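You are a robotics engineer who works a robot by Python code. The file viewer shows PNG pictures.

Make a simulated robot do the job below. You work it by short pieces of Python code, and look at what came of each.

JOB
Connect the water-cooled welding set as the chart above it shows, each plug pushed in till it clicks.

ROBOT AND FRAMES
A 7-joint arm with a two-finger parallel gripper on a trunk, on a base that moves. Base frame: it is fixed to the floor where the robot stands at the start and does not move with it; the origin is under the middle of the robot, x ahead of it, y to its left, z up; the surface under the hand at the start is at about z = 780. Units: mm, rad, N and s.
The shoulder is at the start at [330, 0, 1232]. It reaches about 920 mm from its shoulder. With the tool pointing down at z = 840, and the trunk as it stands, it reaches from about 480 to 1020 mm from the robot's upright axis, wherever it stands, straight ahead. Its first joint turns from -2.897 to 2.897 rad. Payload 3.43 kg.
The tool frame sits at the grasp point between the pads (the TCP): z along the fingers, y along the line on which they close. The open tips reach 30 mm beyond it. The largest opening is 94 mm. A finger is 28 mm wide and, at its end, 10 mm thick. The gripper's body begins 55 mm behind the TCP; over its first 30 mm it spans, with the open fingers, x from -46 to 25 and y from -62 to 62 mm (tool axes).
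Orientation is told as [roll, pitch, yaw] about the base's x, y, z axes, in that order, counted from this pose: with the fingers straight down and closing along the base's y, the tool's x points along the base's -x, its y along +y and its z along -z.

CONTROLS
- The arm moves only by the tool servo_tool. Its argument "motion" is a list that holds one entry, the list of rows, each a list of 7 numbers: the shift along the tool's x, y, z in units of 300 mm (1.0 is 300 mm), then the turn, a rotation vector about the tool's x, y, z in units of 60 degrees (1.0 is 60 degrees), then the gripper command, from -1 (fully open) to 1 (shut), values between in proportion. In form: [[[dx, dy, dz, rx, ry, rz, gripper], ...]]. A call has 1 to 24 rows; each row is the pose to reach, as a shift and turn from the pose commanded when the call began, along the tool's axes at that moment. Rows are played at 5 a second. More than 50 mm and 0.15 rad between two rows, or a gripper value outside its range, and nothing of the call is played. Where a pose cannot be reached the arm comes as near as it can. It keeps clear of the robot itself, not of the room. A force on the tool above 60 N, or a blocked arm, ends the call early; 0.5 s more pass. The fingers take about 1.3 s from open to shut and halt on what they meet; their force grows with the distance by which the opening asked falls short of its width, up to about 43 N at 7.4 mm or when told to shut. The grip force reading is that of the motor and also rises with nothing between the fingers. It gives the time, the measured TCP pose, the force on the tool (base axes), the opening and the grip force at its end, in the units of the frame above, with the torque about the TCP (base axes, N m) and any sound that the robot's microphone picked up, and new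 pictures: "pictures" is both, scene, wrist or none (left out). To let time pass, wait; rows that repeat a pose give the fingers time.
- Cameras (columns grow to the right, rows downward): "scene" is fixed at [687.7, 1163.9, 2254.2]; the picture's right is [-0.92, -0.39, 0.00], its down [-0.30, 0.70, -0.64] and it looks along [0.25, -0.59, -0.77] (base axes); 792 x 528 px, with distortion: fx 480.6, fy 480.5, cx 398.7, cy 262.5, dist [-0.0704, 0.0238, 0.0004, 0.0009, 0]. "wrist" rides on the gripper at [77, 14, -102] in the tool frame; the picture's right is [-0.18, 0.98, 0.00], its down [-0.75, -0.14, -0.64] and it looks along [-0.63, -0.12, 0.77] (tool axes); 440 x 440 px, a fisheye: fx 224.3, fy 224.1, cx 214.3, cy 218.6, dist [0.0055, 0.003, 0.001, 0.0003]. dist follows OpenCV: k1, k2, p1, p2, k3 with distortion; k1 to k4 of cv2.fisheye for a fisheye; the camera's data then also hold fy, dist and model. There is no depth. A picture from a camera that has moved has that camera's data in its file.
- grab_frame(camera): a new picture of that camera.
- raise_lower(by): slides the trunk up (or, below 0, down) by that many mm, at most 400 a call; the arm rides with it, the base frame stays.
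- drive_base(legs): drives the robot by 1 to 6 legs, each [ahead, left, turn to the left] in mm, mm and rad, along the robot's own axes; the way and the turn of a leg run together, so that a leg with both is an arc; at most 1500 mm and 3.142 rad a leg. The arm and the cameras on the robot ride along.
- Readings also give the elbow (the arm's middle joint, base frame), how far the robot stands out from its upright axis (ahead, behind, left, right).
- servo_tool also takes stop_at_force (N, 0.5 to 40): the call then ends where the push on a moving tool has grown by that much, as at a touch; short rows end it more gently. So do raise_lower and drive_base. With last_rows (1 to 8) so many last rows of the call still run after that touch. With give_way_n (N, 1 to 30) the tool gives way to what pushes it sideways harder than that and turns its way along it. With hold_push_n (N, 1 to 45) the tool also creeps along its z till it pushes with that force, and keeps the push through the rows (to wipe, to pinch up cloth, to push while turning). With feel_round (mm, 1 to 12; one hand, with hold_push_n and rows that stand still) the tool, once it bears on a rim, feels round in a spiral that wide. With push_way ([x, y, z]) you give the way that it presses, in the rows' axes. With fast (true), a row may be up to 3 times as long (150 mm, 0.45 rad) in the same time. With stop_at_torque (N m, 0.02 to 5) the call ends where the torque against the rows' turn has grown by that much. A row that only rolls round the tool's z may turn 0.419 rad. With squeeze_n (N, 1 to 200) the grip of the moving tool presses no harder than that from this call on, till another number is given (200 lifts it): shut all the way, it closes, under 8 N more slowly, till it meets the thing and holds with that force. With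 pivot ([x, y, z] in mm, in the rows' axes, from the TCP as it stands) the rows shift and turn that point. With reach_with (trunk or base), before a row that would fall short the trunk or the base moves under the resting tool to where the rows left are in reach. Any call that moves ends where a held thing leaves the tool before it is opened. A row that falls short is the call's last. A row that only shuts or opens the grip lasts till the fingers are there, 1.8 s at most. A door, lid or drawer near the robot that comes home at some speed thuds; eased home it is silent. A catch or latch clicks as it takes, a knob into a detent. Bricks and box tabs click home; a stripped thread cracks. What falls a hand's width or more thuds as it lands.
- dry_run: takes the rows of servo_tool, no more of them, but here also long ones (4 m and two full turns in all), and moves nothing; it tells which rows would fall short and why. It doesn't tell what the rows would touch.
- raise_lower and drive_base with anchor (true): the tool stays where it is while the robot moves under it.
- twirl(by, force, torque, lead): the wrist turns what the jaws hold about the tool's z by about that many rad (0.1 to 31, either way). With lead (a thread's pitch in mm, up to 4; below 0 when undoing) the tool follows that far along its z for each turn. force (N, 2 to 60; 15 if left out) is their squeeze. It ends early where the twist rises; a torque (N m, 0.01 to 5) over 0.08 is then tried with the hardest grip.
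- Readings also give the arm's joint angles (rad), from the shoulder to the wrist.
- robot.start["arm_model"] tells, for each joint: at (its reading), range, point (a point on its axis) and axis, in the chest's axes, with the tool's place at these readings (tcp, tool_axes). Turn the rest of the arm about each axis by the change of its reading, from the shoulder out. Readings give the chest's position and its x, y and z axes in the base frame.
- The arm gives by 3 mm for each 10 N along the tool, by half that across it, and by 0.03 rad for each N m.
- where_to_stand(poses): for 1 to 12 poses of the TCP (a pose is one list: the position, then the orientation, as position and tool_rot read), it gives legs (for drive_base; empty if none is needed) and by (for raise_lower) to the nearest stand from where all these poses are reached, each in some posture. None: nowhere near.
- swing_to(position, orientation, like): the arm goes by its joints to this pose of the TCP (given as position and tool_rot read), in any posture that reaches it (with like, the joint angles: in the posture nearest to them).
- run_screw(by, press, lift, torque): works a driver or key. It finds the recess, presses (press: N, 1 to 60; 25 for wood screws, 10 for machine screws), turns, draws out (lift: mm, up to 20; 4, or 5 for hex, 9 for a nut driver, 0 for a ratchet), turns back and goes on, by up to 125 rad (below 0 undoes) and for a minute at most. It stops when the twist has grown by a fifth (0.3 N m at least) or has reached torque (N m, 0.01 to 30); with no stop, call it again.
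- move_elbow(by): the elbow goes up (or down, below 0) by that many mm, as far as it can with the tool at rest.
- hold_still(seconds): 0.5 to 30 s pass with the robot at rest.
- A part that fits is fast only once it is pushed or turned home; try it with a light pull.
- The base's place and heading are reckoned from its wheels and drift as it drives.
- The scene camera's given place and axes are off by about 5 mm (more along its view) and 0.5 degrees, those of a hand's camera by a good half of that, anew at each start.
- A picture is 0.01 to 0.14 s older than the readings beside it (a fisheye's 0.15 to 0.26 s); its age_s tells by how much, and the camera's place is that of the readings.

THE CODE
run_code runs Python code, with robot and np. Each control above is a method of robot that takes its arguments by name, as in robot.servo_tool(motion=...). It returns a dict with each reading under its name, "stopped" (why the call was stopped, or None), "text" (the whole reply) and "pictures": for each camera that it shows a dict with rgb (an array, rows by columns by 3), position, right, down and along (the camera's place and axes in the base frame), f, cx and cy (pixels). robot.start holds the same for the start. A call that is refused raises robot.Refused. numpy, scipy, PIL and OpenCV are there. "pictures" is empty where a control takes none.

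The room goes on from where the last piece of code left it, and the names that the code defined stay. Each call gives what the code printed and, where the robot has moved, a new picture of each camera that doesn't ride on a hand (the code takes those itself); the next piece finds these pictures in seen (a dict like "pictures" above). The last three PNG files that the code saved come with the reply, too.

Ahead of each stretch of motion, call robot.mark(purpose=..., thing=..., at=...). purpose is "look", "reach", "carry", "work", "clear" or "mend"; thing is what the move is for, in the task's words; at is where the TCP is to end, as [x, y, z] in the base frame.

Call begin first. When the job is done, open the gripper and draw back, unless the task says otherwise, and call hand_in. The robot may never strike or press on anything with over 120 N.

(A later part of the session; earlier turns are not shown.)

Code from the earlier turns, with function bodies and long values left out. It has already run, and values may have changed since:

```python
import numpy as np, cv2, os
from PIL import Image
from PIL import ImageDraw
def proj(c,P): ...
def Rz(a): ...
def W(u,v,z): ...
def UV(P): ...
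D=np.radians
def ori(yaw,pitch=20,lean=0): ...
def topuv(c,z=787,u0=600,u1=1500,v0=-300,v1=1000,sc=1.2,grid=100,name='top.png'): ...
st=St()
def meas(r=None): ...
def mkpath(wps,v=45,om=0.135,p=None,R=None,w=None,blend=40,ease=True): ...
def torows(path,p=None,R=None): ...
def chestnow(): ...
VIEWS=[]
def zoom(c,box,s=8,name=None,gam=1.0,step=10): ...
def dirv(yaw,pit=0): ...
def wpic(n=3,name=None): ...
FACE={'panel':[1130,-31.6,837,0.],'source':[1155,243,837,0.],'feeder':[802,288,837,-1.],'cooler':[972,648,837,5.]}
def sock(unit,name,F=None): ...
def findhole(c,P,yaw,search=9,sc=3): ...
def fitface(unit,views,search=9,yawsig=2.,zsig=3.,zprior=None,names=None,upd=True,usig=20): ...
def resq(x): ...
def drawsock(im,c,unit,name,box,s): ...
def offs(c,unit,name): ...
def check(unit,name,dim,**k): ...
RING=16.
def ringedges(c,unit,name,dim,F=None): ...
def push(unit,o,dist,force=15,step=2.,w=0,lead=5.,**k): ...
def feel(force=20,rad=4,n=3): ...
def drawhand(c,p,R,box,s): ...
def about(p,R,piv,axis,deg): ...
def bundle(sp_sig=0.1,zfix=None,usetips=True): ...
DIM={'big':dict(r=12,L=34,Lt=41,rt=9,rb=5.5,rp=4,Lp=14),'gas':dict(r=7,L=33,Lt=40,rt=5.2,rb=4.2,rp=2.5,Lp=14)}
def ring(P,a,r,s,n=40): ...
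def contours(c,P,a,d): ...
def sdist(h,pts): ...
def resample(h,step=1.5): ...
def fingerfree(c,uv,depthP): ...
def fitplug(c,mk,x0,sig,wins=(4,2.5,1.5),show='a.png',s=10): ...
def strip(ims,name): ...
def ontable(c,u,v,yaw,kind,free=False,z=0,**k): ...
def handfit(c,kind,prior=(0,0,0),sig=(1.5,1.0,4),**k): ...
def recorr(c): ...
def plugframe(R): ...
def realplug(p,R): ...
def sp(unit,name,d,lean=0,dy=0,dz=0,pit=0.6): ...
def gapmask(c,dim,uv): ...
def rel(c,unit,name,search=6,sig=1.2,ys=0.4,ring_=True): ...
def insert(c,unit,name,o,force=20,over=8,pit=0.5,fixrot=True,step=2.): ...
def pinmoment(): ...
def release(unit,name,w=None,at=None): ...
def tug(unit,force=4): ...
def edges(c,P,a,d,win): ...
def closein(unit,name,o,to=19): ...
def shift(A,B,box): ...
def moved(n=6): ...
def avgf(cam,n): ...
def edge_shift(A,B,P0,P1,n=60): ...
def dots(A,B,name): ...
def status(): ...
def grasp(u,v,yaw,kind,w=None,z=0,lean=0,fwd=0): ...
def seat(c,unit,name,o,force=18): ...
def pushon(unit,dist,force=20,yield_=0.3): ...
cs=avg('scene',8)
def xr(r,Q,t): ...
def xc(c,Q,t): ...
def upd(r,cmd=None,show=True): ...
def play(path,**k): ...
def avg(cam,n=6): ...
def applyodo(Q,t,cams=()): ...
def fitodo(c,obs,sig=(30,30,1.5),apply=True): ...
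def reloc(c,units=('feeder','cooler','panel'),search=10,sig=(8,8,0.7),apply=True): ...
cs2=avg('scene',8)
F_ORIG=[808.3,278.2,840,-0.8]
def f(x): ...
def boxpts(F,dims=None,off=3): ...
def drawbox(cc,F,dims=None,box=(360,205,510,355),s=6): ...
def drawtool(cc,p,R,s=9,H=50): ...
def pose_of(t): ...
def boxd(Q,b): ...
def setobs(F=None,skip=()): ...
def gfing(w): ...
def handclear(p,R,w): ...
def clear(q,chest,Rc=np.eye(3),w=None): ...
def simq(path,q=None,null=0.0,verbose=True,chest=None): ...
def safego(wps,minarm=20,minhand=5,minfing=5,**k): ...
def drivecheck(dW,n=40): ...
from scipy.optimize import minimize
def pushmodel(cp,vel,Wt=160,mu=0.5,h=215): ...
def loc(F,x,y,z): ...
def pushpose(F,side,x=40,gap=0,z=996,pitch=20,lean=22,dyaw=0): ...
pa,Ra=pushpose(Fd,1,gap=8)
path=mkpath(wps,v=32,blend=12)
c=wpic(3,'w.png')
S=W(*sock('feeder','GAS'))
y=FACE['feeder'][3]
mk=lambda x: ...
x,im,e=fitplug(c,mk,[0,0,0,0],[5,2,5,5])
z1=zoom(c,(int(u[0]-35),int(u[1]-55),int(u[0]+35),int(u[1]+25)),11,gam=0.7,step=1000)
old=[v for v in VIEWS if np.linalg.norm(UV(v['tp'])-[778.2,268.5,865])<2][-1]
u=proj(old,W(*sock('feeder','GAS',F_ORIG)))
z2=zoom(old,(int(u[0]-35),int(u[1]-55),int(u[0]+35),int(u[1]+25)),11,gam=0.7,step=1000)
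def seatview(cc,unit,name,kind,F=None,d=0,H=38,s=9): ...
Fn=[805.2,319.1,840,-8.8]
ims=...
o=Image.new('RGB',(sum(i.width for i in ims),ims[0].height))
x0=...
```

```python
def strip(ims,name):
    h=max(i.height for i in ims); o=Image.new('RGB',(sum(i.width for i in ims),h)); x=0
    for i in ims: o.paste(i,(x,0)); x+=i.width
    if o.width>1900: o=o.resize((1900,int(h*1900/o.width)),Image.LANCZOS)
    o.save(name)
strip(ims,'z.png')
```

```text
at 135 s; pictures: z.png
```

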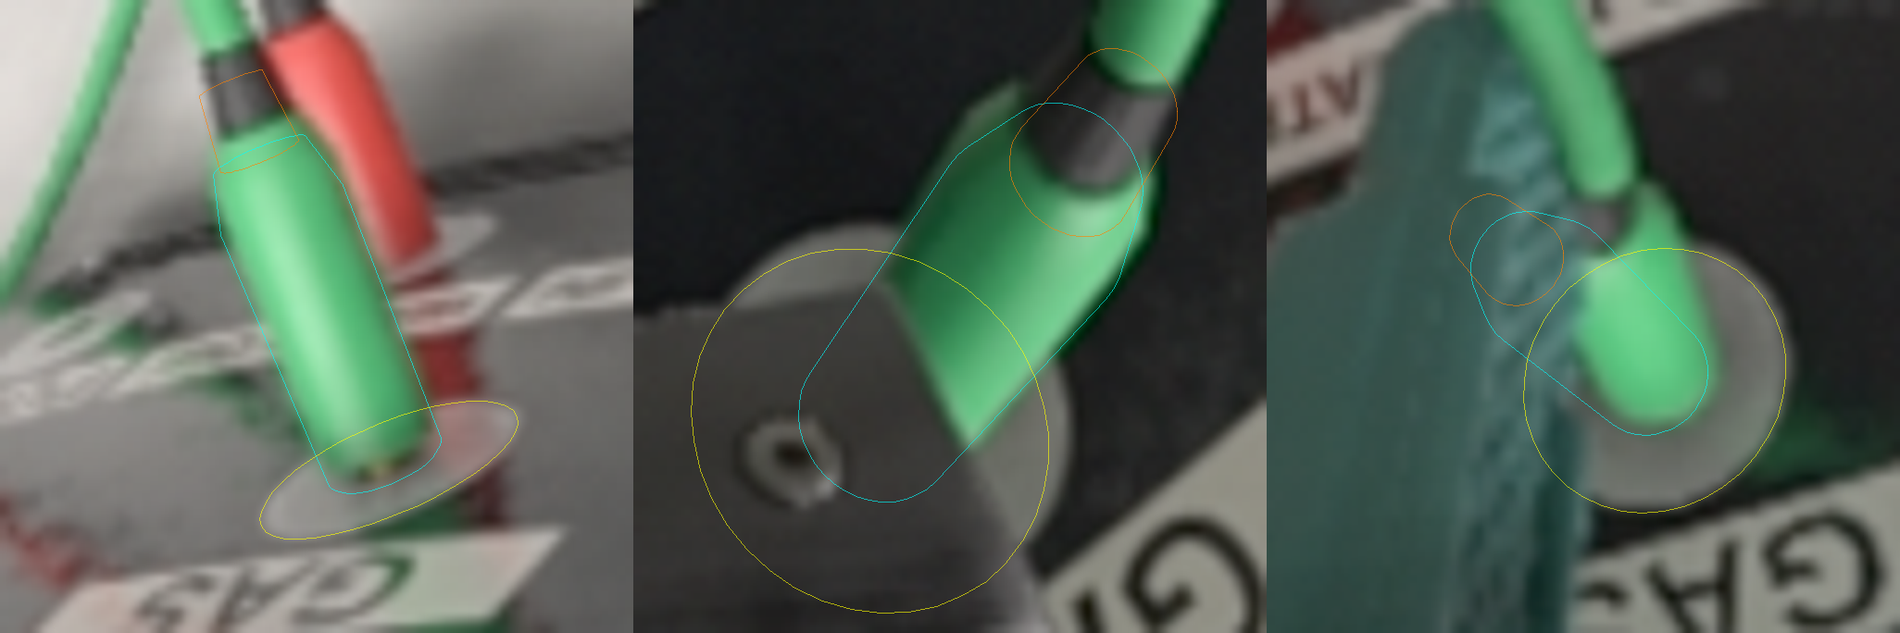

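```python
FACE['feeder']=[806,318.5,840,-8.75]; setobs()
def rotF(F,piv,deg):
    y=D(deg); Q=np.array([[np.cos(y),-np.sin(y)],[np.sin(y),np.cos(y)]]); o=piv+Q@(np.array(F[:2])-piv); return [o[0],o[1],840,F[3]+deg]
def arc(p,R,piv,deg,step=4.,turn=0.):
    P=W(*piv,0); rad=np.linalg.norm((p+R@[0,0,30]-P)[:2]); n=max(1,int(round(abs(D(deg))*rad/step))); tip=p+R@[0,0,30]; out=[]
    for i in range(1,n+1):
        a=D(deg)*i/n; RR=Rz(a*turn)@R; out.append((P+Rz(a)@(tip-P)-RR@[0,0,30],RR,0))
    return out
Fd=FACE['feeder']; B=boxpts(Fd); st.p,st.R=meas()
for pitch,lean in((20,22),(32,20),(40,18)):
    pa,Ra=pushpose(Fd,1,x=42,gap=2,z=997,pitch=pitch,lean=lean)
    path=mkpath([(pa,Ra,0)],v=10,om=0.1)+arc(pa,Ra,B['RR'],16,10)
    simq(path); print(handclear(pa,Ra,0))
```

```text
12 rows; end q [-1.42  0.79  0.96  1.42 -1.18 -1.79  0.48] elb [ 446.  335. 1101.] arm (141, 'feeder', 'fore', 0) hand (24, 'feeder', 'body', 11) fing (-21, 'feeder', 7) margin (0.07, 'j6', 0) err 0.0
{'body': (33, 'feeder'), 'cam': (108, 'feeder'), 'fing': (1, 'feeder')}
14 rows; end q [-1.37  0.55  0.66  1.55 -1.02 -1.82  0.61] elb [ 447.  276. 1048.] arm (144, 'feeder', 'fore', 0) hand (25, 'feeder', 'body', 3) fing (-20, 'feeder', 7) margin (0.08, 'j6', 0) err 0.0
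{'body': (25, 'feeder'), 'cam': (103, 'feeder'), 'fing': (1, 'feeder')}
15 rows; end q [-1.15  0.39  0.24  1.63 -0.9  -1.86  0.76] elb [ 469.  224. 1019.] arm (144, 'feeder', 'fore', 0) hand (21, 'feeder', 'body', 4) fing (-20, 'feeder', 8) margin (0.09, 'j6', 0) err 0.0
{'body': (21, 'feeder'), 'cam': (101, 'feeder'), 'fing': (1, 'feeder')}
at 135 s; pictures: none, as the robot has not moved
```

```python
pa,Ra=pushpose(Fd,1,x=42,gap=3,z=997,pitch=32,lean=20)
n=dirv(Fd[3]+90); ar=arc(pa-n*6,Ra,B['RR'],5,3.)
robot.mark(purpose='work',thing='slide the feeder away from the source\'s sockets',at=[float(x) for x in ar[-1][0]])
path=mkpath([(pa+n*2,Ra,0)],v=10,om=0.11,ease=False)+[(pa,Ra,0),(pa-n*3,Ra,0),(pa-n*6,Ra,0)]+ar
print(len(path)); r=play(path,stop_at_force=40); print(r['text'])
print('tip',UV(meas()[0]+meas()[1]@[0,0,30]).round(1),'planned contact',UV(pa-3*n+Ra@[0,0,30]).round(1),'end',UV(ar[-1][0]+Ra@[0,0,30]).round(1))
```

```text
15
t137.6 S [ 889.6  440.2 1001.2] F [ 4.3  5.7 -1.7] M [ 0.14 -0.16  0.11] w 0.2 33.6 q [-0.81  0.65 -0.14  1.25 -0.6  -1.86  0.91] elb [ 555.  264. 1077.] sh [ 410.   57. 1348.] clr (141, 'fore', 'feeder') | stopped in row 11: the force on the tool changed by as much as was asked; t ['stops so far: 2, the hardest at 68 N']
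time_s: 137.6
position: [911.7, 323.4, 1019.3]
tool_rot: [-0.357, -0.56, -0.082]
contact_force: [5.1, 5.0, -1.7]
ft_torque: [0.12, -0.18, 0.11]
grip_width: 0.2
finger_force: 33.6
joint angles: [-0.808, 0.651, -0.138, 1.248, -0.599, -1.861, 0.908]
elbow: [586.8, 182.4, 1077.4]
joints allow a turn about the tool's z of: [2.269, -4.014]
trunk travel left (down, up): [-543.0, 67.0]
robot x, y, heading: [80.5, 0.6, -0.009]
stands out: [852.0, 450.0, 499.0, 333.0]
chest position: [414.3, -2.0, 1347.7]
chest axes: [[1.0, -0.0075, -0.0003], [0.0075, 1.0, -0.0002], [0.0003, 0.0002, 1.0]]
stops so far: 2, the hardest at 68 N
stopped in row 11: the force on the tool changed by as much as was asked; the commanded pose now lies on the row's line, as far along as the tool got
tip [871.6 440.9 995.5] planned contact [870.5 442.1 997. ] end [846.1 419.1 997. ]
at 138 s; pictures: scene
```

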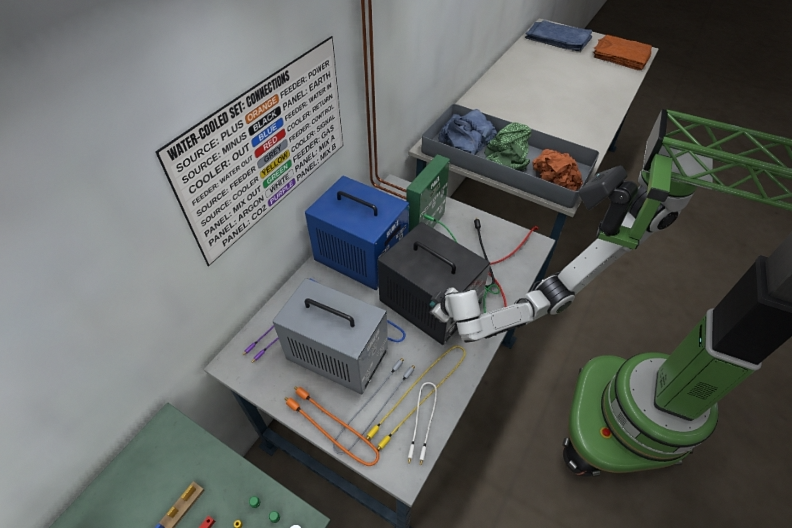

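```python
def tipuv(): p,R=meas(); return UV(p+R@[0,0,30])
t0=tipuv(); d=dirv(Fd[3]-90-36,8); base=st.p.copy(); Rb=st.R; s=0
for ds in (10,3,2.5,2):
    rows=[(base+d*x,Rb,0) for x in np.linspace(s,s+ds,max(2,int(ds/2)+1))[1:]]; s+=ds
    r=robot.servo_tool(motion=[[list(map(float,x)) for x in torows(rows)]]); upd(r,show=False)
    if not r['stopped']: st.p,st.R=rows[-1][:2]
    F=UV(st.r['contact_force']); print(s,'F',F.round(1),np.linalg.norm(F).round(1),'tip moved',(tipuv()-t0).round(1),r['stopped'])
    if r['stopped'] or np.linalg.norm(F)>49: break
```

```text
10 F [26.2 22.3 -7.6] 35.2 tip moved [-1.9  0.4  1.3] None
13 F [ 27.8  27.8 -10.1] 40.6 tip moved [-1.8 -2.3  1.4] None
15.5 F [29.6 29.  -9.5] 42.5 tip moved [-4.6 -1.5  1.2] None
17.5 F [ 25.9  29.5 -10. ] 40.5 tip moved [-6.5 -2.   1.8] None
at 140 s; pictures: scene
```

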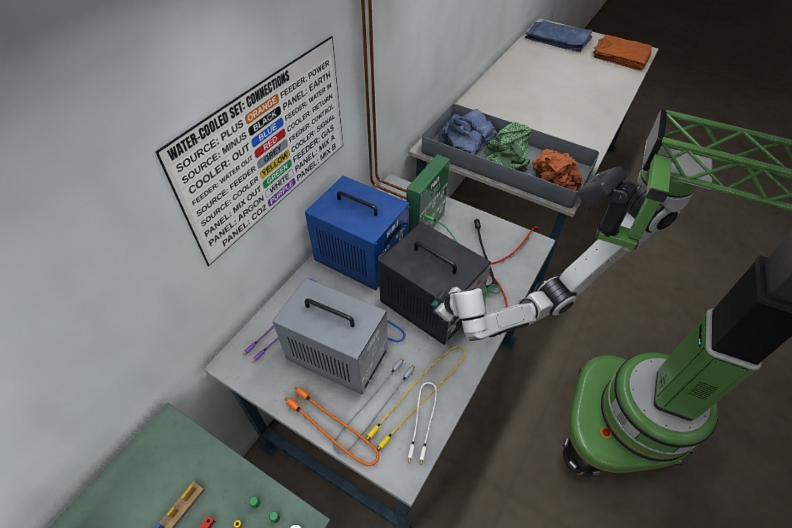

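```python
ar=arc(st.p,st.R,B['RR'],14,4.,turn=0.6); print(len(ar)); simq(ar)
robot.mark(purpose='work',thing='slide the feeder away from the source\'s sockets',at=[float(x) for x in ar[-1][0]])
r=play(ar,stop_at_force=14); print(tipuv())
def boxedges(F):
    B=boxpts(F); H=1020
    return [((B[a],H),(B[b],H)) for a,b in(('FL','FR'),('FR','RR'),('RR','RL'),('RL','FL'))]+[((B['FL'],780),(B['RL'],780)),((B['FL'],780),(B['FL'],H)),((B['RL'],780),(B['RL'],H))]
from scipy.ndimage import map_coordinates, gaussian_filter
def fitbox(cc,F0,rng=(14,14,4)):
    g=np.log(cc['rgb'].astype(float).mean(2)+8); g=gaussian_filter(g,0.6); t=np.linspace(0.06,0.94,30)[:,None]
    def score(x,e=0.7):
        s=0
        for (a,za),(b,zb) in boxedges([x[0],x[1],840,x[2]]):
            A,Bq=W(*a,za),W(*b,zb); uv=proj(cc,A+(Bq-A)*t); d=uv[-1]-uv[0]; L=np.linalg.norm(d); nn=np.array([-d[1],d[0]])/L
            gr=map_coordinates(g,(uv+e*nn)[:,::-1].T,order=1)-map_coordinates(g,(uv-e*nn)[:,::-1].T,order=1); s+=np.sqrt(np.abs(gr)+1e-3).mean()*L
        return -s
    x0=np.array([F0[0],F0[1],F0[3]]); best=min(((score(x0+[a,b,cq],1.2),a,b,cq) for a in np.arange(-rng[0],rng[0]+1,3.5) for b in np.arange(-rng[1],rng[1]+1,3.5) for cq in np.arange(-rng[2],rng[2]+.1,1.)))
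    s=minimize(score,x0+best[1:],method='Nelder-Mead',options=dict(initial_simplex=x0+best[1:]+np.array([[0,0,0],[2,0,0],[0,2,0],[0,0,.5]]),xatol=.05,fatol=.01)); return [s.x[0],s.x[1],840,s.x[2]]
print(np.round(fitbox(cs,F_ORIG,(7,7,2)),1),np.round(fitbox(cs2,Fd,(7,7,2)),1))
cs3=avg('scene',6); Fe=rotF(Fd,B['RR'],14.5); Fm=fitbox(cs3,Fe); print('expected',np.round(Fe,1),'seen',np.round(Fm,1),{k:v.round() for k,v in boxpts(Fm).items()})
drawbox(cs3,Fm,box=(340,195,560,365),s=7).save('z.png')
```

```text
22
22 rows; end q [-1.22  0.38  0.38  1.74 -0.82 -1.85  0.55] elb [ 461.  223. 1017.] arm (147, 'feeder', 'fore', 0) hand (27, 'feeder', 'body', 0) fing (-21, 'feeder', 5) margin (0.1, 'j6', 0) err 0.0
t142.5 S [ 865.   423.7 1005.6] F [2.6 2.9 0. ] M [ 0.07 -0.09  0.08] w 0.2 33.4 q [-0.81  0.53 -0.14  1.47 -0.61 -1.88  0.84] elb [ 534.  239. 1048.] sh [ 411.   57. 1348.] clr (158, 'fore', 'feeder') | stopped in row 7: the force on the tool changed by as much as was asked; th ['stops so far: 2, the hardest at 68 N']
[847.08601068 423.3986464  999.4814259 ]
[804.8 280.6 840.   -1.5] [803.8 322.3 840.   -9.1]
expected [773.7 242.8 840.    5.8] seen [770.7 258.1 840.    9. ] {'FL': array([755., 377.]), 'FR': array([792., 140.]), 'RR': array([1089.,  187.]), 'RL': array([1051.,  424.]), 'C': array([922., 282.])}
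at 142 s; pictures: scene, z.png
```

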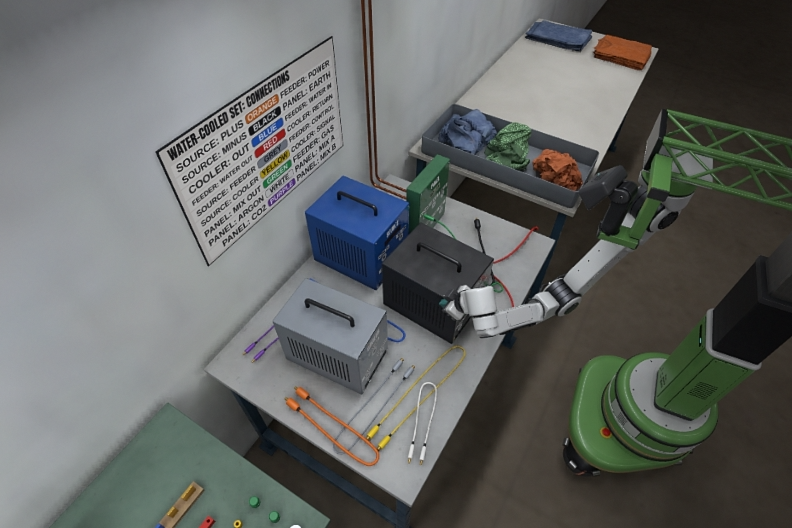

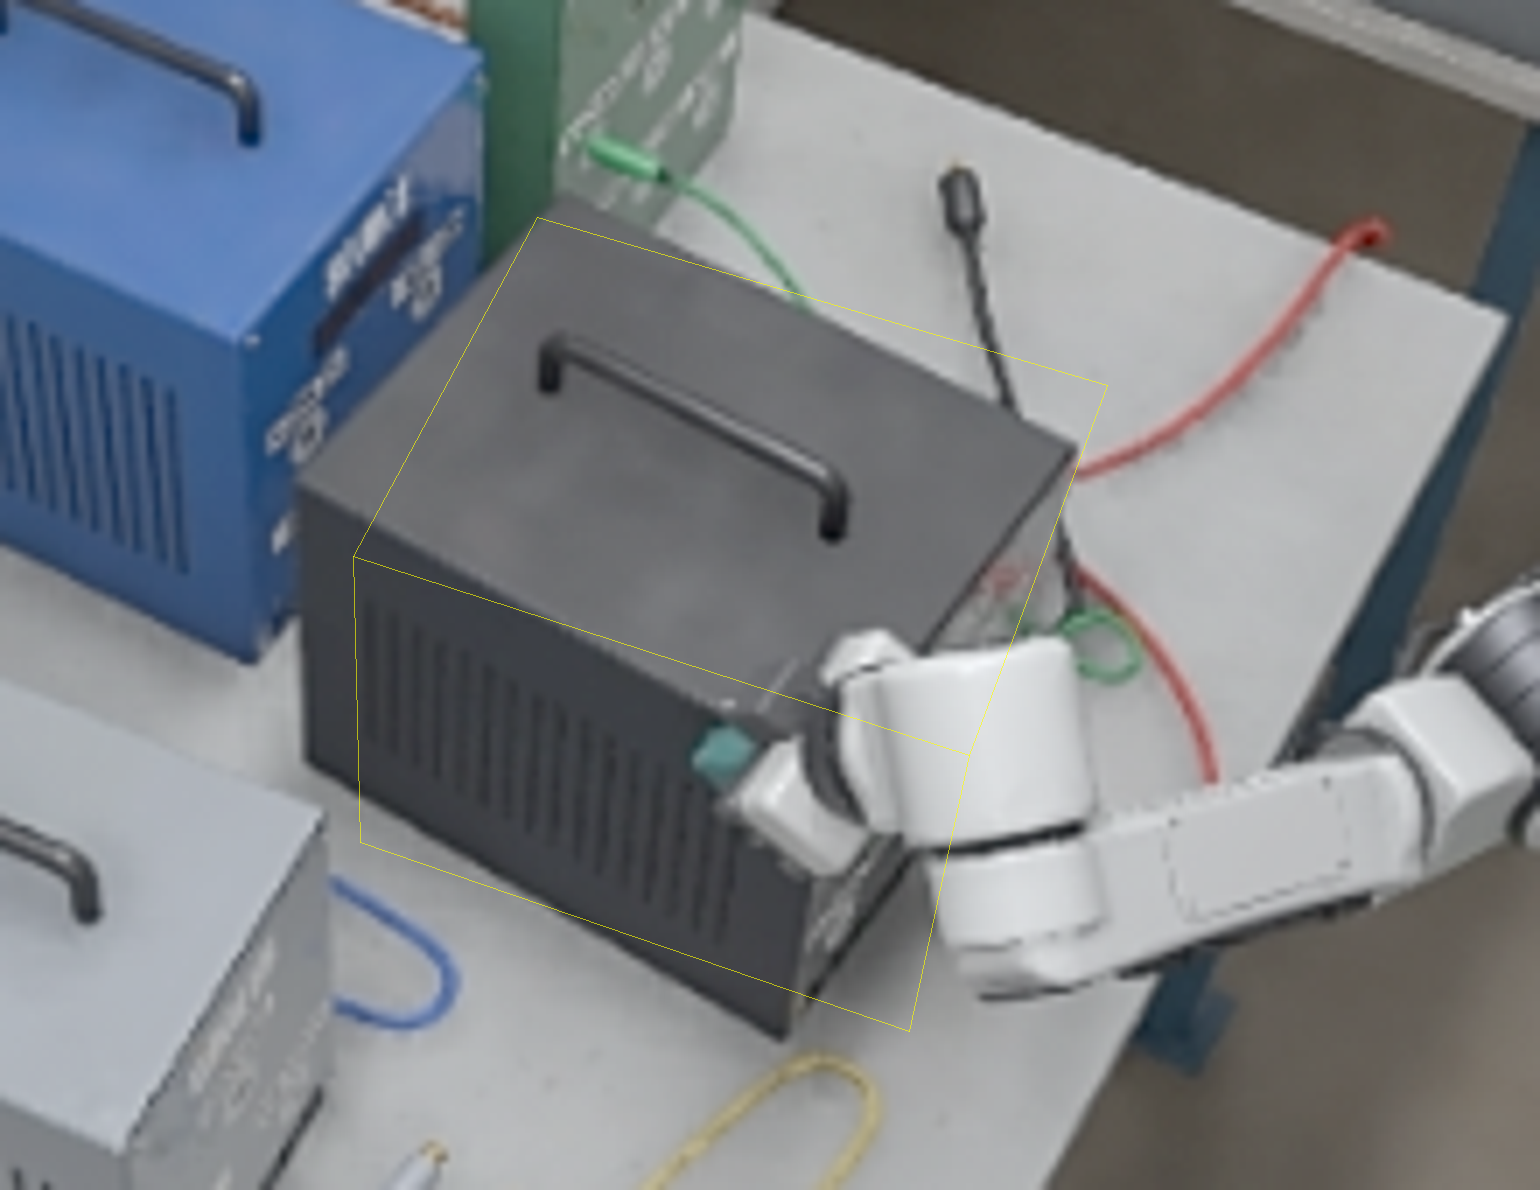

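```python
BIAS=np.array([-2.9,3.1,0,-0.5])
def seebox(F0,rng=(10,10,3),name='z.png'):
    global csn
    csn=avg('scene',6); Fs=fitbox(csn,np.array(F0)+BIAS,rng); F=list(np.array(Fs)-BIAS); drawbox(csn,Fs,box=(340,195,570,385),s=6).save(name)
    print('feeder',np.round(F,1),{k:v.round().tolist() for k,v in boxpts(F).items()}); return F
def local(F,P): y=D(F[3]); d=np.array(P[:2])-F[:2]; return np.array([d@[np.cos(y),np.sin(y)]-3,d@[-np.sin(y),np.cos(y)]])
def pivot(F0,F1):
    a=D(F1[3]-F0[3]); Q=np.array([[np.cos(a),-np.sin(a)],[np.sin(a),np.cos(a)]]); return np.linalg.solve(np.eye(2)-Q,np.array(F1[:2])-Q@F0[:2])
F1=seebox(rotF(Fd,B['RR'],4)); print('pivot',pivot(Fd,F1).round(),'tip local',local(F1,tipuv()).round(1),'before',local(Fd,t0).round(1))
c=wpic(3,'w.png'); print(r['text'])
```

```text
feeder [794.1 297.2 840.   -3.6] {'FL': [805.0, 417.0], 'FR': [790.0, 177.0], 'RR': [1089.0, 159.0], 'RL': [1104.0, 398.0], 'C': [947.0, 288.0]}
pivot [1036.  176.] tip local [ 42.  129.3] before [ 43.3 130.9]
time_s: 142.5
position: [883.5, 307.7, 1023.3]
tool_rot: [-0.308, -0.586, -0.042]
contact_force: [3.0, 2.5, 0.0]
ft_torque: [0.06, -0.1, 0.08]
grip_width: 0.2
finger_force: 33.4
joint angles: [-0.813, 0.534, -0.143, 1.468, -0.611, -1.876, 0.841]
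elbow: [562.5, 160.6, 1048.1]
joints allow a turn about the tool's z of: [2.269, -4.014]
trunk travel left (down, up): [-543.0, 67.0]
robot x, y, heading: [80.5, 0.5, -0.011]
stands out: [824.0, 450.0, 472.0, 334.0]
chest position: [414.8, -2.5, 1348.4]
chest axes: [[1.0, -0.0082, -0.0002], [0.0082, 1.0, -0.0001], [0.0002, 0.0001, 1.0]]
stops so far: 2, the hardest at 68 N
stopped in row 7: the force on the tool changed by as much as was asked; the commanded pose now lies on the row's line, as far along as the tool got
at 142 s; pictures: z.png, w.png
```

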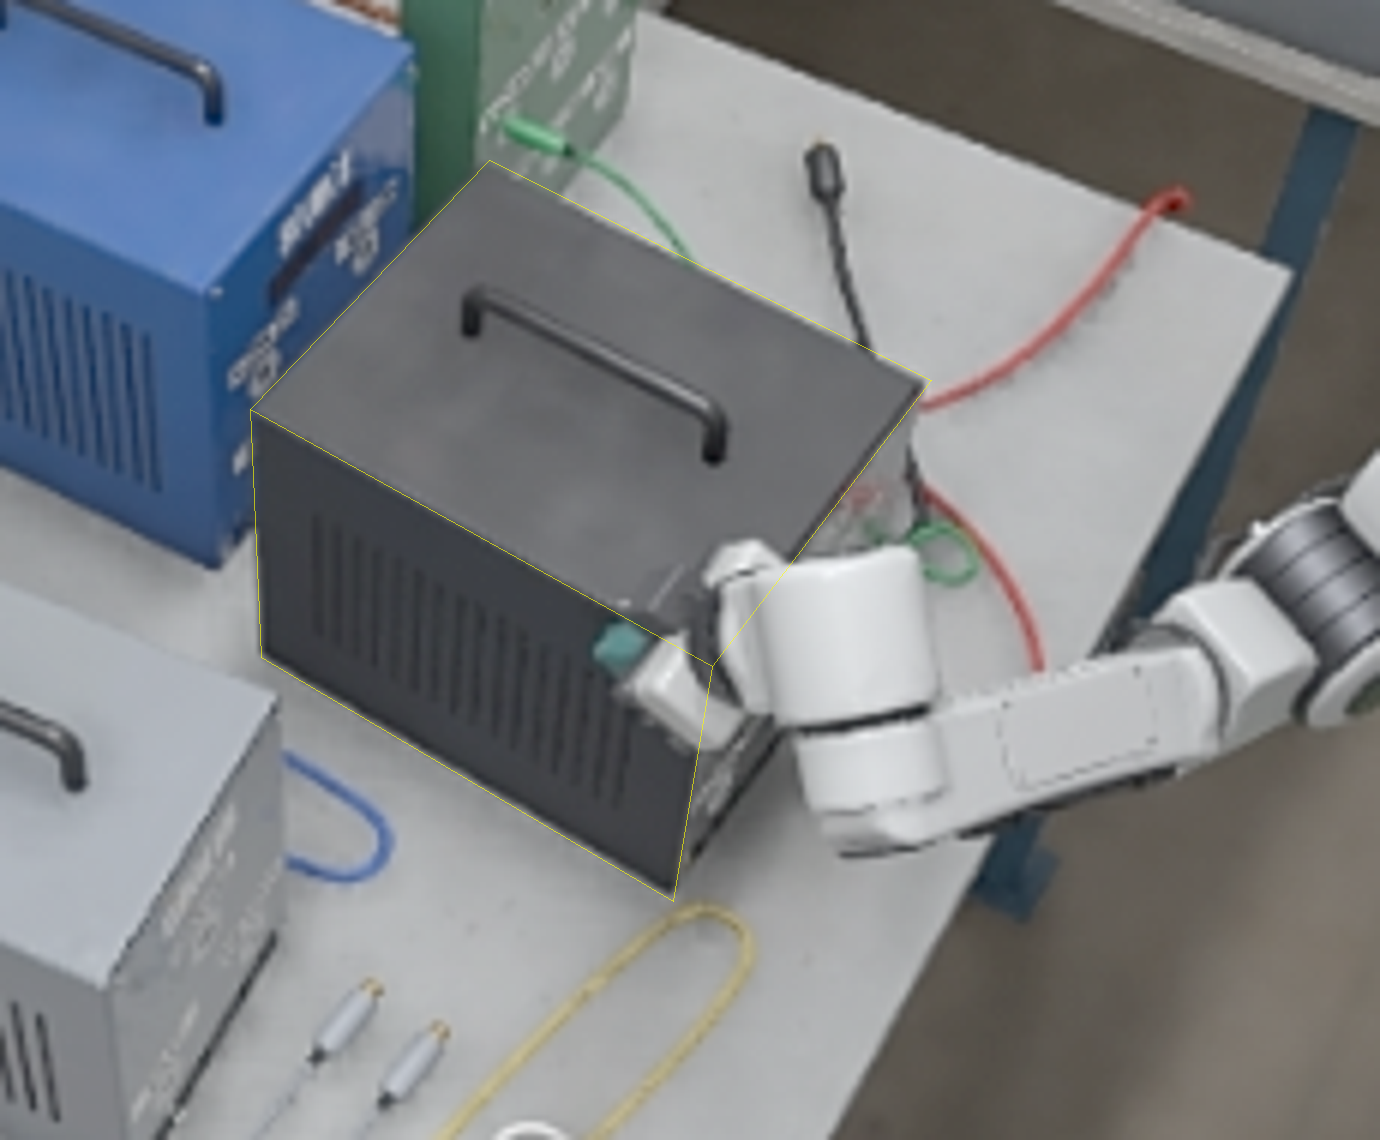

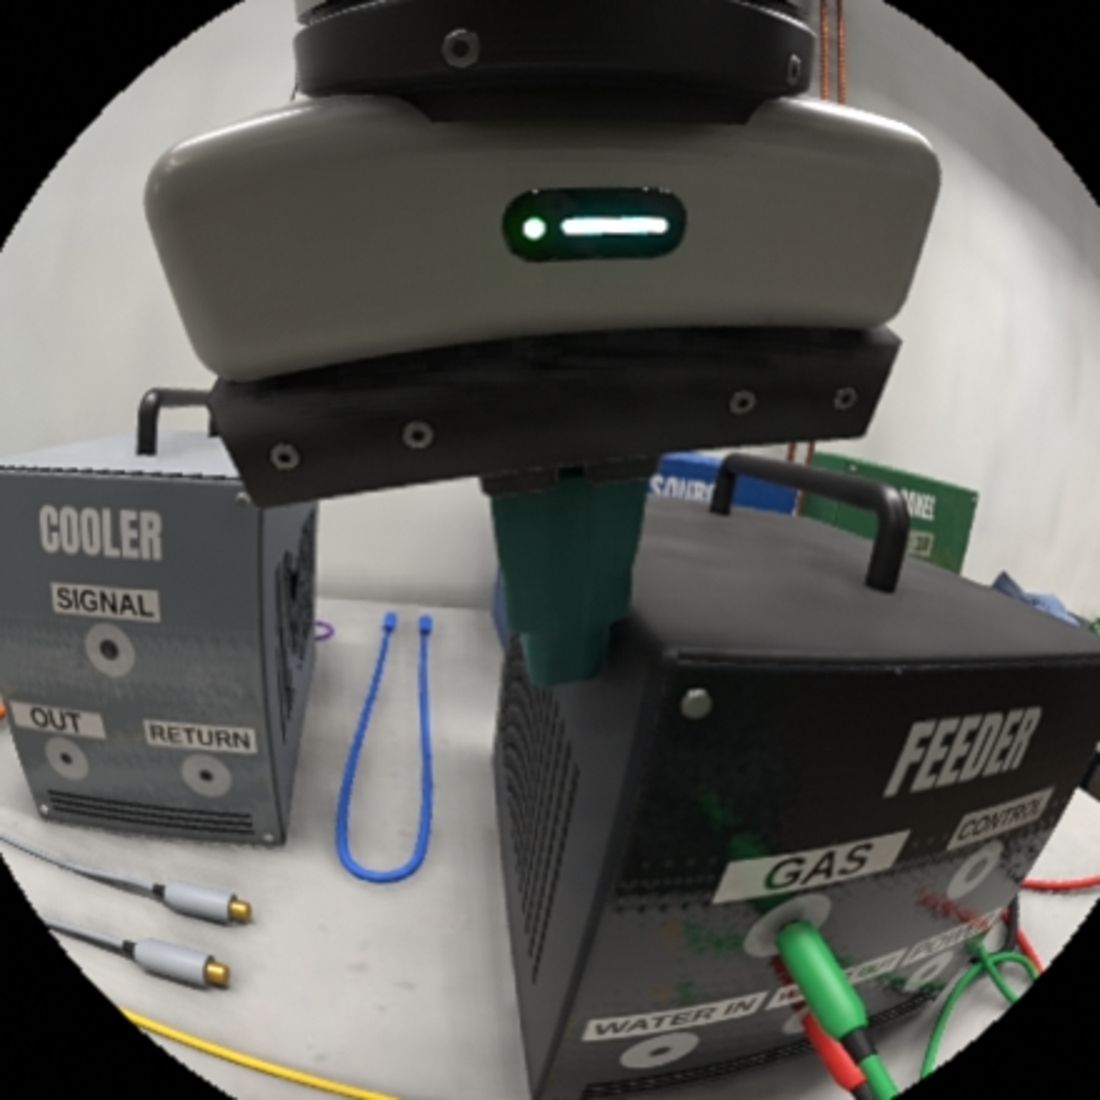

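```python
FACE['feeder']=F1; setobs(); B=boxpts(F1)
def tangent(piv,sgn):
    rr=tipuv()[:2]-piv; t=np.array([-rr[1],rr[0]])*sgn; return W(*(t/np.linalg.norm(t)),0)
tg=tangent(B['RR'],1); n=dirv(F1[3]+90); t0=tipuv()
play([(st.p+tg*1.5-n*1,st.R,0),(st.p+tg*2.5-n*2,st.R,0)])
ar=arc(st.p,st.R,B['RR'],11.5,4.); print(len(ar))
r=play(ar,stop_at_force=40,give_way_n=8); print(r['text']); print((tipuv()-t0).round(1))
ang=np.degrees(np.linalg.norm((tipuv()-t0)[:2])/352); F2=seebox(rotF(F1,B['RR'],ang)); print('pivot',pivot(F1,F2).round(),'tip local',local(F2,tipuv()).round(1))
```

```text
t143.1 S [ 864.2  424.6 1007.2] F [6.9 6.6 3.2] M [ 0.18 -0.29  0.19] w 0.2 33.2 q [-0.81  0.53 -0.14  1.48 -0.61 -1.88  0.84] elb [ 537.  237. 1045.] sh [ 412.   57. 1348.] clr (141, 'fore', 'feeder') |  ['stops so far: 2, the hardest at 68 N']
18
t145.0 S [ 854.4  419.7 1009.4] F [3.2 6.7 0.1] M [ 0.03 -0.06  0.  ] w 0.2 33.4 q [-0.82  0.46 -0.15  1.59 -0.62 -1.84  0.83] elb [ 521.  221. 1031.] sh [ 411.   57. 1348.] clr (154, 'elb', 'pGAS') | stopped in row 7: the force on the tool changed by as much as was asked; th ['stops so far: 2, the hardest at 68 N']
time_s: 145.0
position: [871.1, 303.0, 1025.7]
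tool_rot: [-0.242, -0.641, -0.039]
contact_force: [4.1, 6.2, 0.1]
ft_torque: [0.02, -0.06, 0.0]
grip_width: 0.2
finger_force: 33.4
joint angles: [-0.817, 0.461, -0.152, 1.59, -0.621, -1.836, 0.834]
elbow: [547.1, 144.2, 1031.0]
joints allow a turn about the tool's z of: [2.269, -4.189]
trunk travel left (down, up): [-543.0, 67.0]
robot x, y, heading: [80.3, 0.4, -0.011]
stands out: [813.0, 450.0, 453.0, 334.0]
chest position: [414.7, -2.8, 1348.0]
chest axes: [[1.0, -0.0083, -0.0003], [0.0083, 1.0, -0.0003], [0.0003, 0.0003, 1.0]]
stops so far: 2, the hardest at 68 N
stopped in row 7: the force on the tool changed by as much as was asked; the commanded pose now lies on the row's line, as far along as the tool got
[-10.2  -4.3   2.9]
feeder [790.9 290.8 840.   -2. ] {'FL': [798.0, 411.0], 'FR': [790.0, 171.0], 'RR': [1090.0, 160.0], 'RL': [1098.0, 400.0], 'C': [944.0, 286.0]}
pivot [1020.  181.] tip local [ 38.6 129.8]
at 145 s; pictures: scene, z.png
```

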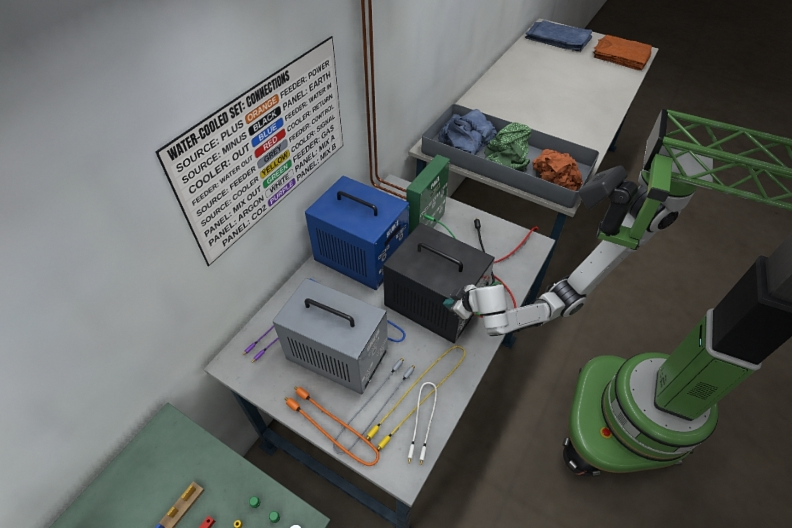

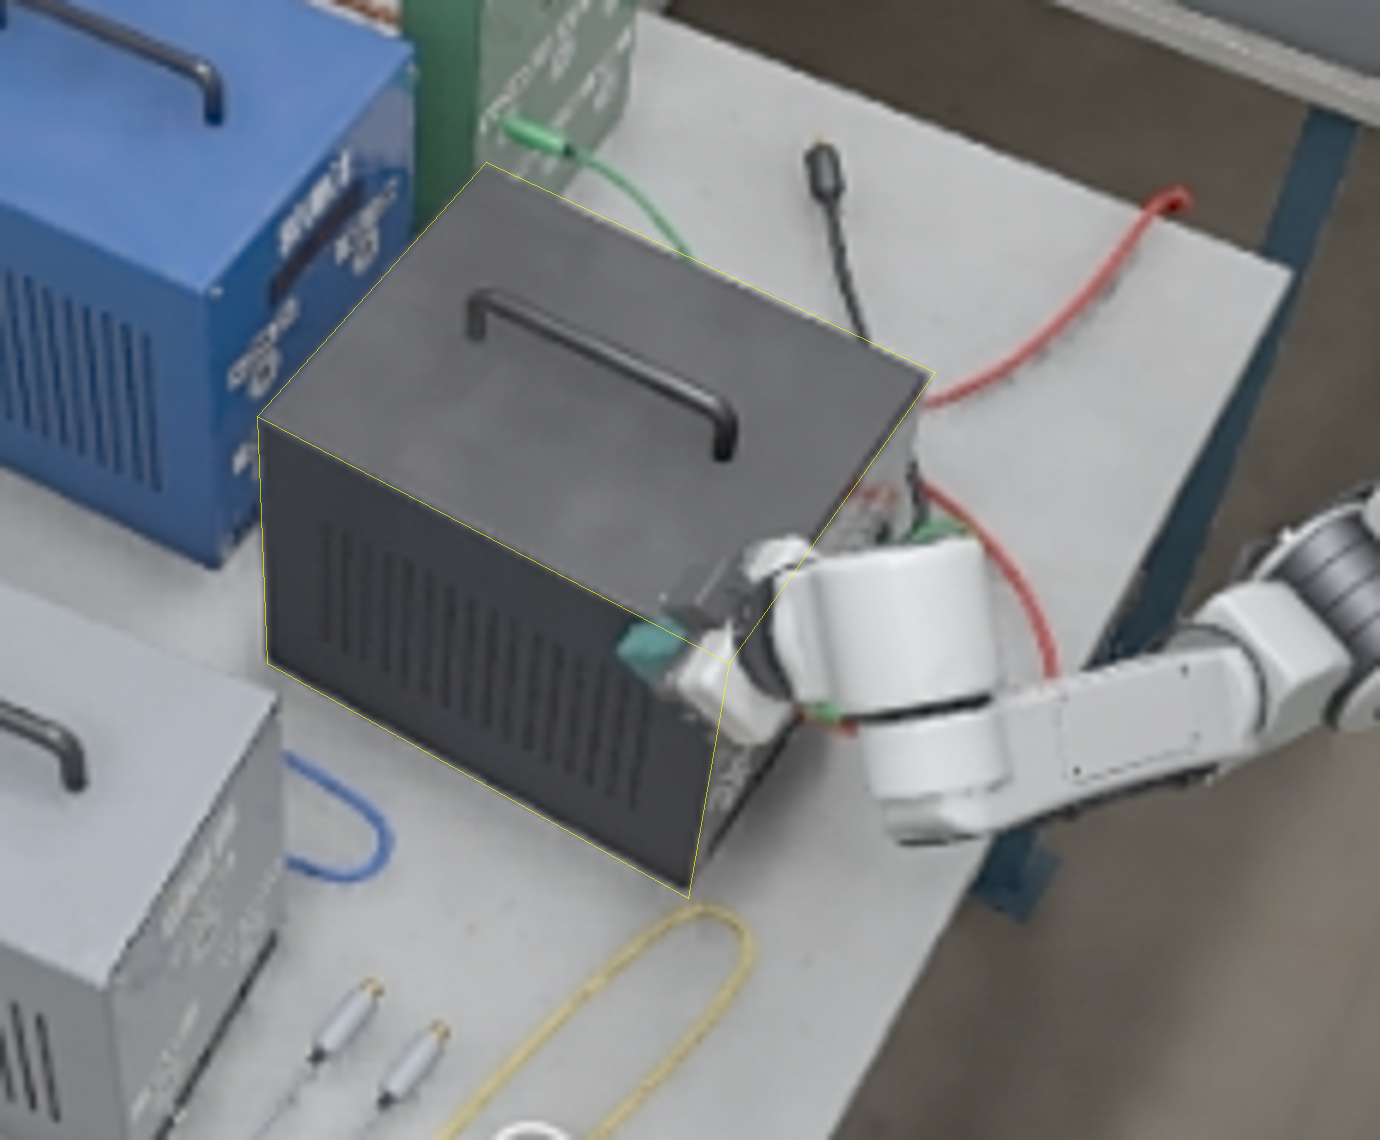

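```python
FACE['feeder']=F2; setobs(); B=boxpts(F2)
def rowsto(path,**k):
    r=robot.servo_tool(motion=[[list(map(float,x)) for x in torows(path)]],**k); r=upd(r,show=False)
    if not r['stopped']: st.p,st.R=path[-1][:2]
    return r
def frep(F,side):
    f=-UV(st.r['contact_force']); nn=-UV(dirv(F[3]+90))*side; tt=-UV(dirv(F[3])); return np.array([f@nn,f@tt,f[2]])
t0=tipuv(); d=dirv(F2[3]-90-34,14)
rowsto([(st.p+d*x,st.R,0) for x in (3,6,8,10)]); print('n,t,up',frep(F2,1).round(1),(tipuv()-t0).round(1))
for i in range(3):
    f0=np.linalg.norm(st.r['contact_force']); ar=arc(st.p,st.R,B['RR'],3.5,2.)
    r=rowsto(ar,stop_at_force=float(min(40,58-f0))); ang=np.degrees(np.linalg.norm((tipuv()-t0)[:2])/352); Fe=rotF(F2,B['RR'],ang)
    print(r['time_s'],'n,t,up',frep(Fe,1).round(1),round(np.linalg.norm(r['contact_force']),1),(tipuv()-t0).round(1),r['stopped'])
    if r['stopped']: break
F3=seebox(Fe); print('tip local',local(F3,tipuv()).round(1),tipuv()[2]); status()
```

```text
n,t,up [22.9 18.8  5. ] [-0.1  0.1  0.2]
148.3 n,t,up [35.9 24.   6.1] 43.6 [-14.2 -10.2   1.8] None
150.9 n,t,up [37.6 18.6  5.2] 42.3 [-30.6 -26.3   1.9] None
153.4 n,t,up [39.9 21.3  3.2] 45.3 [-45.8 -41.3   4.7] None
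feeder [772.5 245.2 840.    8.1] {'FL': [759.0, 364.0], 'FR': [792.0, 127.0], 'RR': [1089.0, 169.0], 'RL': [1055.0, 407.0], 'C': [924.0, 267.0]}
tip local [ 34.1 128.6] 1007.0841036495224
t153.4 S [ 808.5  379.2 1014.2] F [15.5 42.5 -3.2] M [ 0.81 -0.11  1.13] w 0.2 33.1 q [-0.83  0.29 -0.16  1.87 -0.64 -1.89  0.76] elb [ 488.  176. 1003.] sh [ 413.   59. 1348.] clr (179, 'elb', 'pGAS') |  ['stops so far: 2, the hardest at 68 N']
at 153 s; pictures: scene, z.png
```

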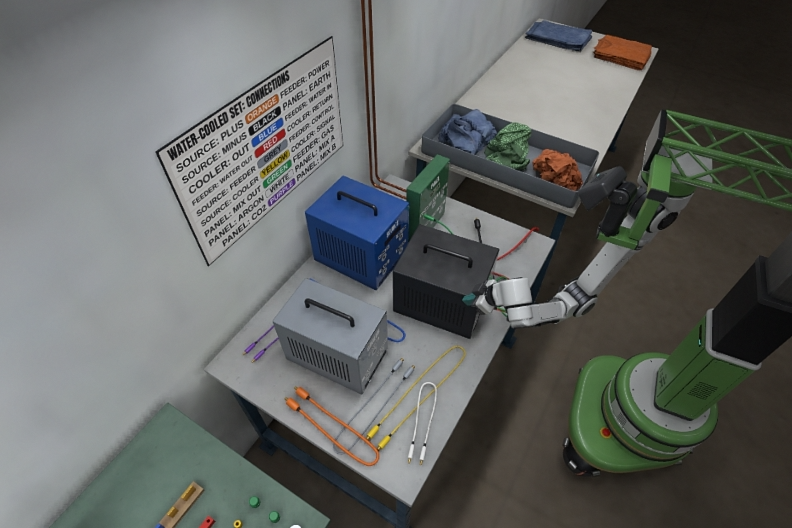

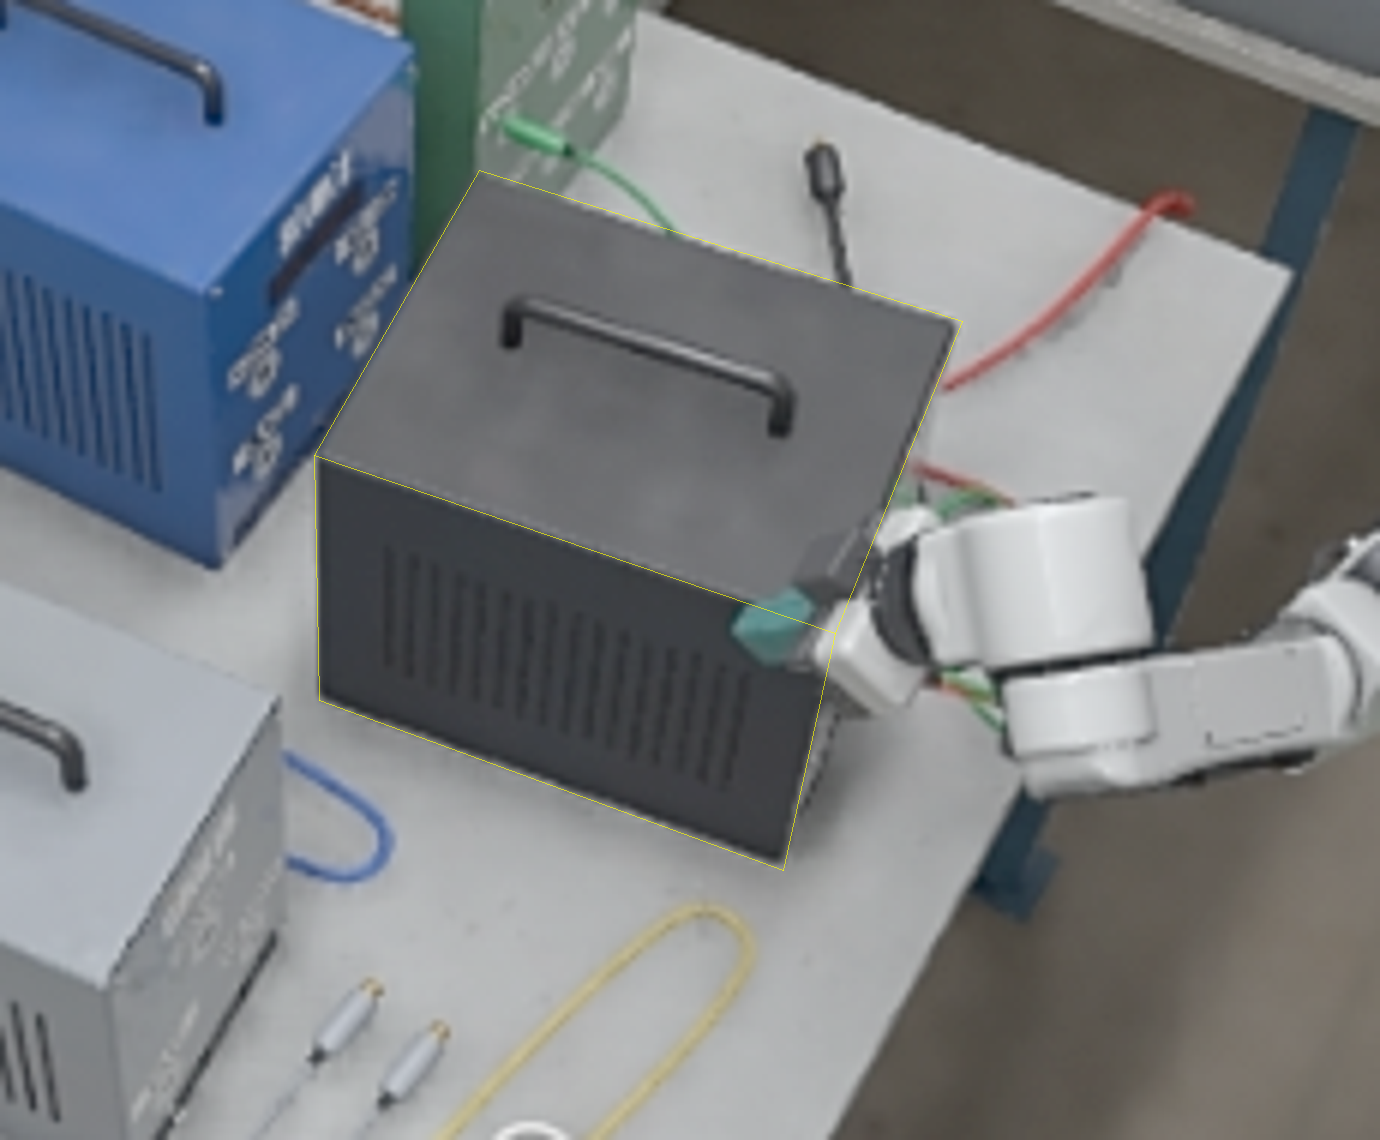

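```python
FACE['feeder']=F3; setobs(); print('pivot local',local(F1,pivot(F1,F3)).round())
topuv(csn,787,600,1250,-300,600,1.6,100,'top.png')
def lp(F,x,y): return UV(loc(F,x,y,0))[:2]
pv=lp(F3,250,120); FB=rotF(F3,pv,-34); print(np.round(FB,1),{k:v.round().tolist() for k,v in boxpts(FB).items()})
pm,Rm=meas(); ch0=chestnow()[0]; nL=dirv(F3[3]+90)
for du,dv,dz in((-140,0,0),(-140,0,60),(-140,100,0),(-200,60,0)):
    dW=W(du,dv,dz); print(du,dv,dz); setobs()
    pa,Ra=pushpose(F3,-1,x=45,gap=4,z=990,pitch=32,lean=20); pb,_=pushpose(F3,-1,x=10,gap=45,z=1000,pitch=32,lean=20)
    path=mkpath([(W(690,150,1025),ori(0,34,8),0),(pb,Ra,0),(pa,Ra,0)],p=pm+nL*8+dW,R=Rm,w=0,v=42,blend=20); q=simq(path,chest=ch0+dW)
    setobs(FB); simq(arc(pa,Ra,pv,-36,15,turn=0.7),q,chest=ch0+dW)
setobs()
```

```text
pivot local [ 247. -116.]
[726.  402.2 840.  -25.9] {'FL': [781.0, 509.0], 'FR': [676.0, 293.0], 'RR': [946.0, 162.0], 'RL': [1051.0, 378.0], 'C': [864.0, 335.0]}
-140 0 0
12 rows; end q [-0.31  0.4   0.46  1.9   0.21 -1.74  0.02] elb [ 438.  119. 1020.] arm (142, 'feeder', 'fore', 11) hand (19, 'feeder', 'body', 11) fing (3, 'feeder', 11) margin (0.14, 'j6', 0) err 0.0
14 rows; end q [-0.82  0.11  0.24  2.15 -0.33 -1.67  0.98] elb [323. 116. 983.] arm (148, 'feeder', 'fore', 9) hand (22, 'feeder', 'body', 12) fing (-2, 'feeder', 13) margin (0.28, 'j6', 0) err 0.0
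-140 0 60
12 rows; end q [-0.3   0.32  0.44  1.81  0.25 -1.57  0.  ] elb [ 414.  106. 1066.] arm (147, 'feeder', 'wristax', 11) hand (19, 'feeder', 'body', 11) fing (3, 'feeder', 11) margin (0.15, 'j6', 0) err 0.0
14 rows; end q [-0.76  0.01  0.17  2.05 -0.31 -1.49  1.07] elb [ 303.   87. 1038.] arm (148, 'feeder', 'fore', 10) hand (22, 'feeder', 'body', 12) fing (-2, 'feeder', 13) margin (0.45, 'j6', 0) err 0.0
-140 100 0
14 rows; end q [-0.06  0.44  0.44  1.86  0.32 -1.82 -0.14] elb [ 460.  180. 1026.] arm (137, 'feeder', 'fore', 13) hand (19, 'feeder', 'body', 13) fing (3, 'feeder', 13) margin (0.09, 'j6', 11) err 0.0
14 rows; end q [-0.57 -0.    0.22  2.31 -0.17 -1.67  0.81] elb [304. 175. 977.] arm (132, 'feeder', 'elb', 0) hand (22, 'feeder', 'body', 12) fing (-2, 'feeder', 13) margin (0.2, 'j6', 0) err 0.0
-200 60 0
14 rows; end q [-0.14  0.58  0.47  1.64  0.21 -1.7  -0.15] elb [ 439.  166. 1056.] arm (145, 'feeder', 'fore', 13) hand (19, 'feeder', 'body', 13) fing (3, 'feeder', 13) margin (0.14, 'j6', 0) err 0.0
14 rows; end q [-0.71  0.19  0.39  2.09 -0.22 -1.62  0.76] elb [292. 188. 990.] arm (147, 'feeder', 'fore', 8) hand (22, 'feeder', 'body', 12) fing (-2, 'feeder', 13) margin (0.3, 'j6', 0) err 0.0
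at 153 s; pictures: top.png
```

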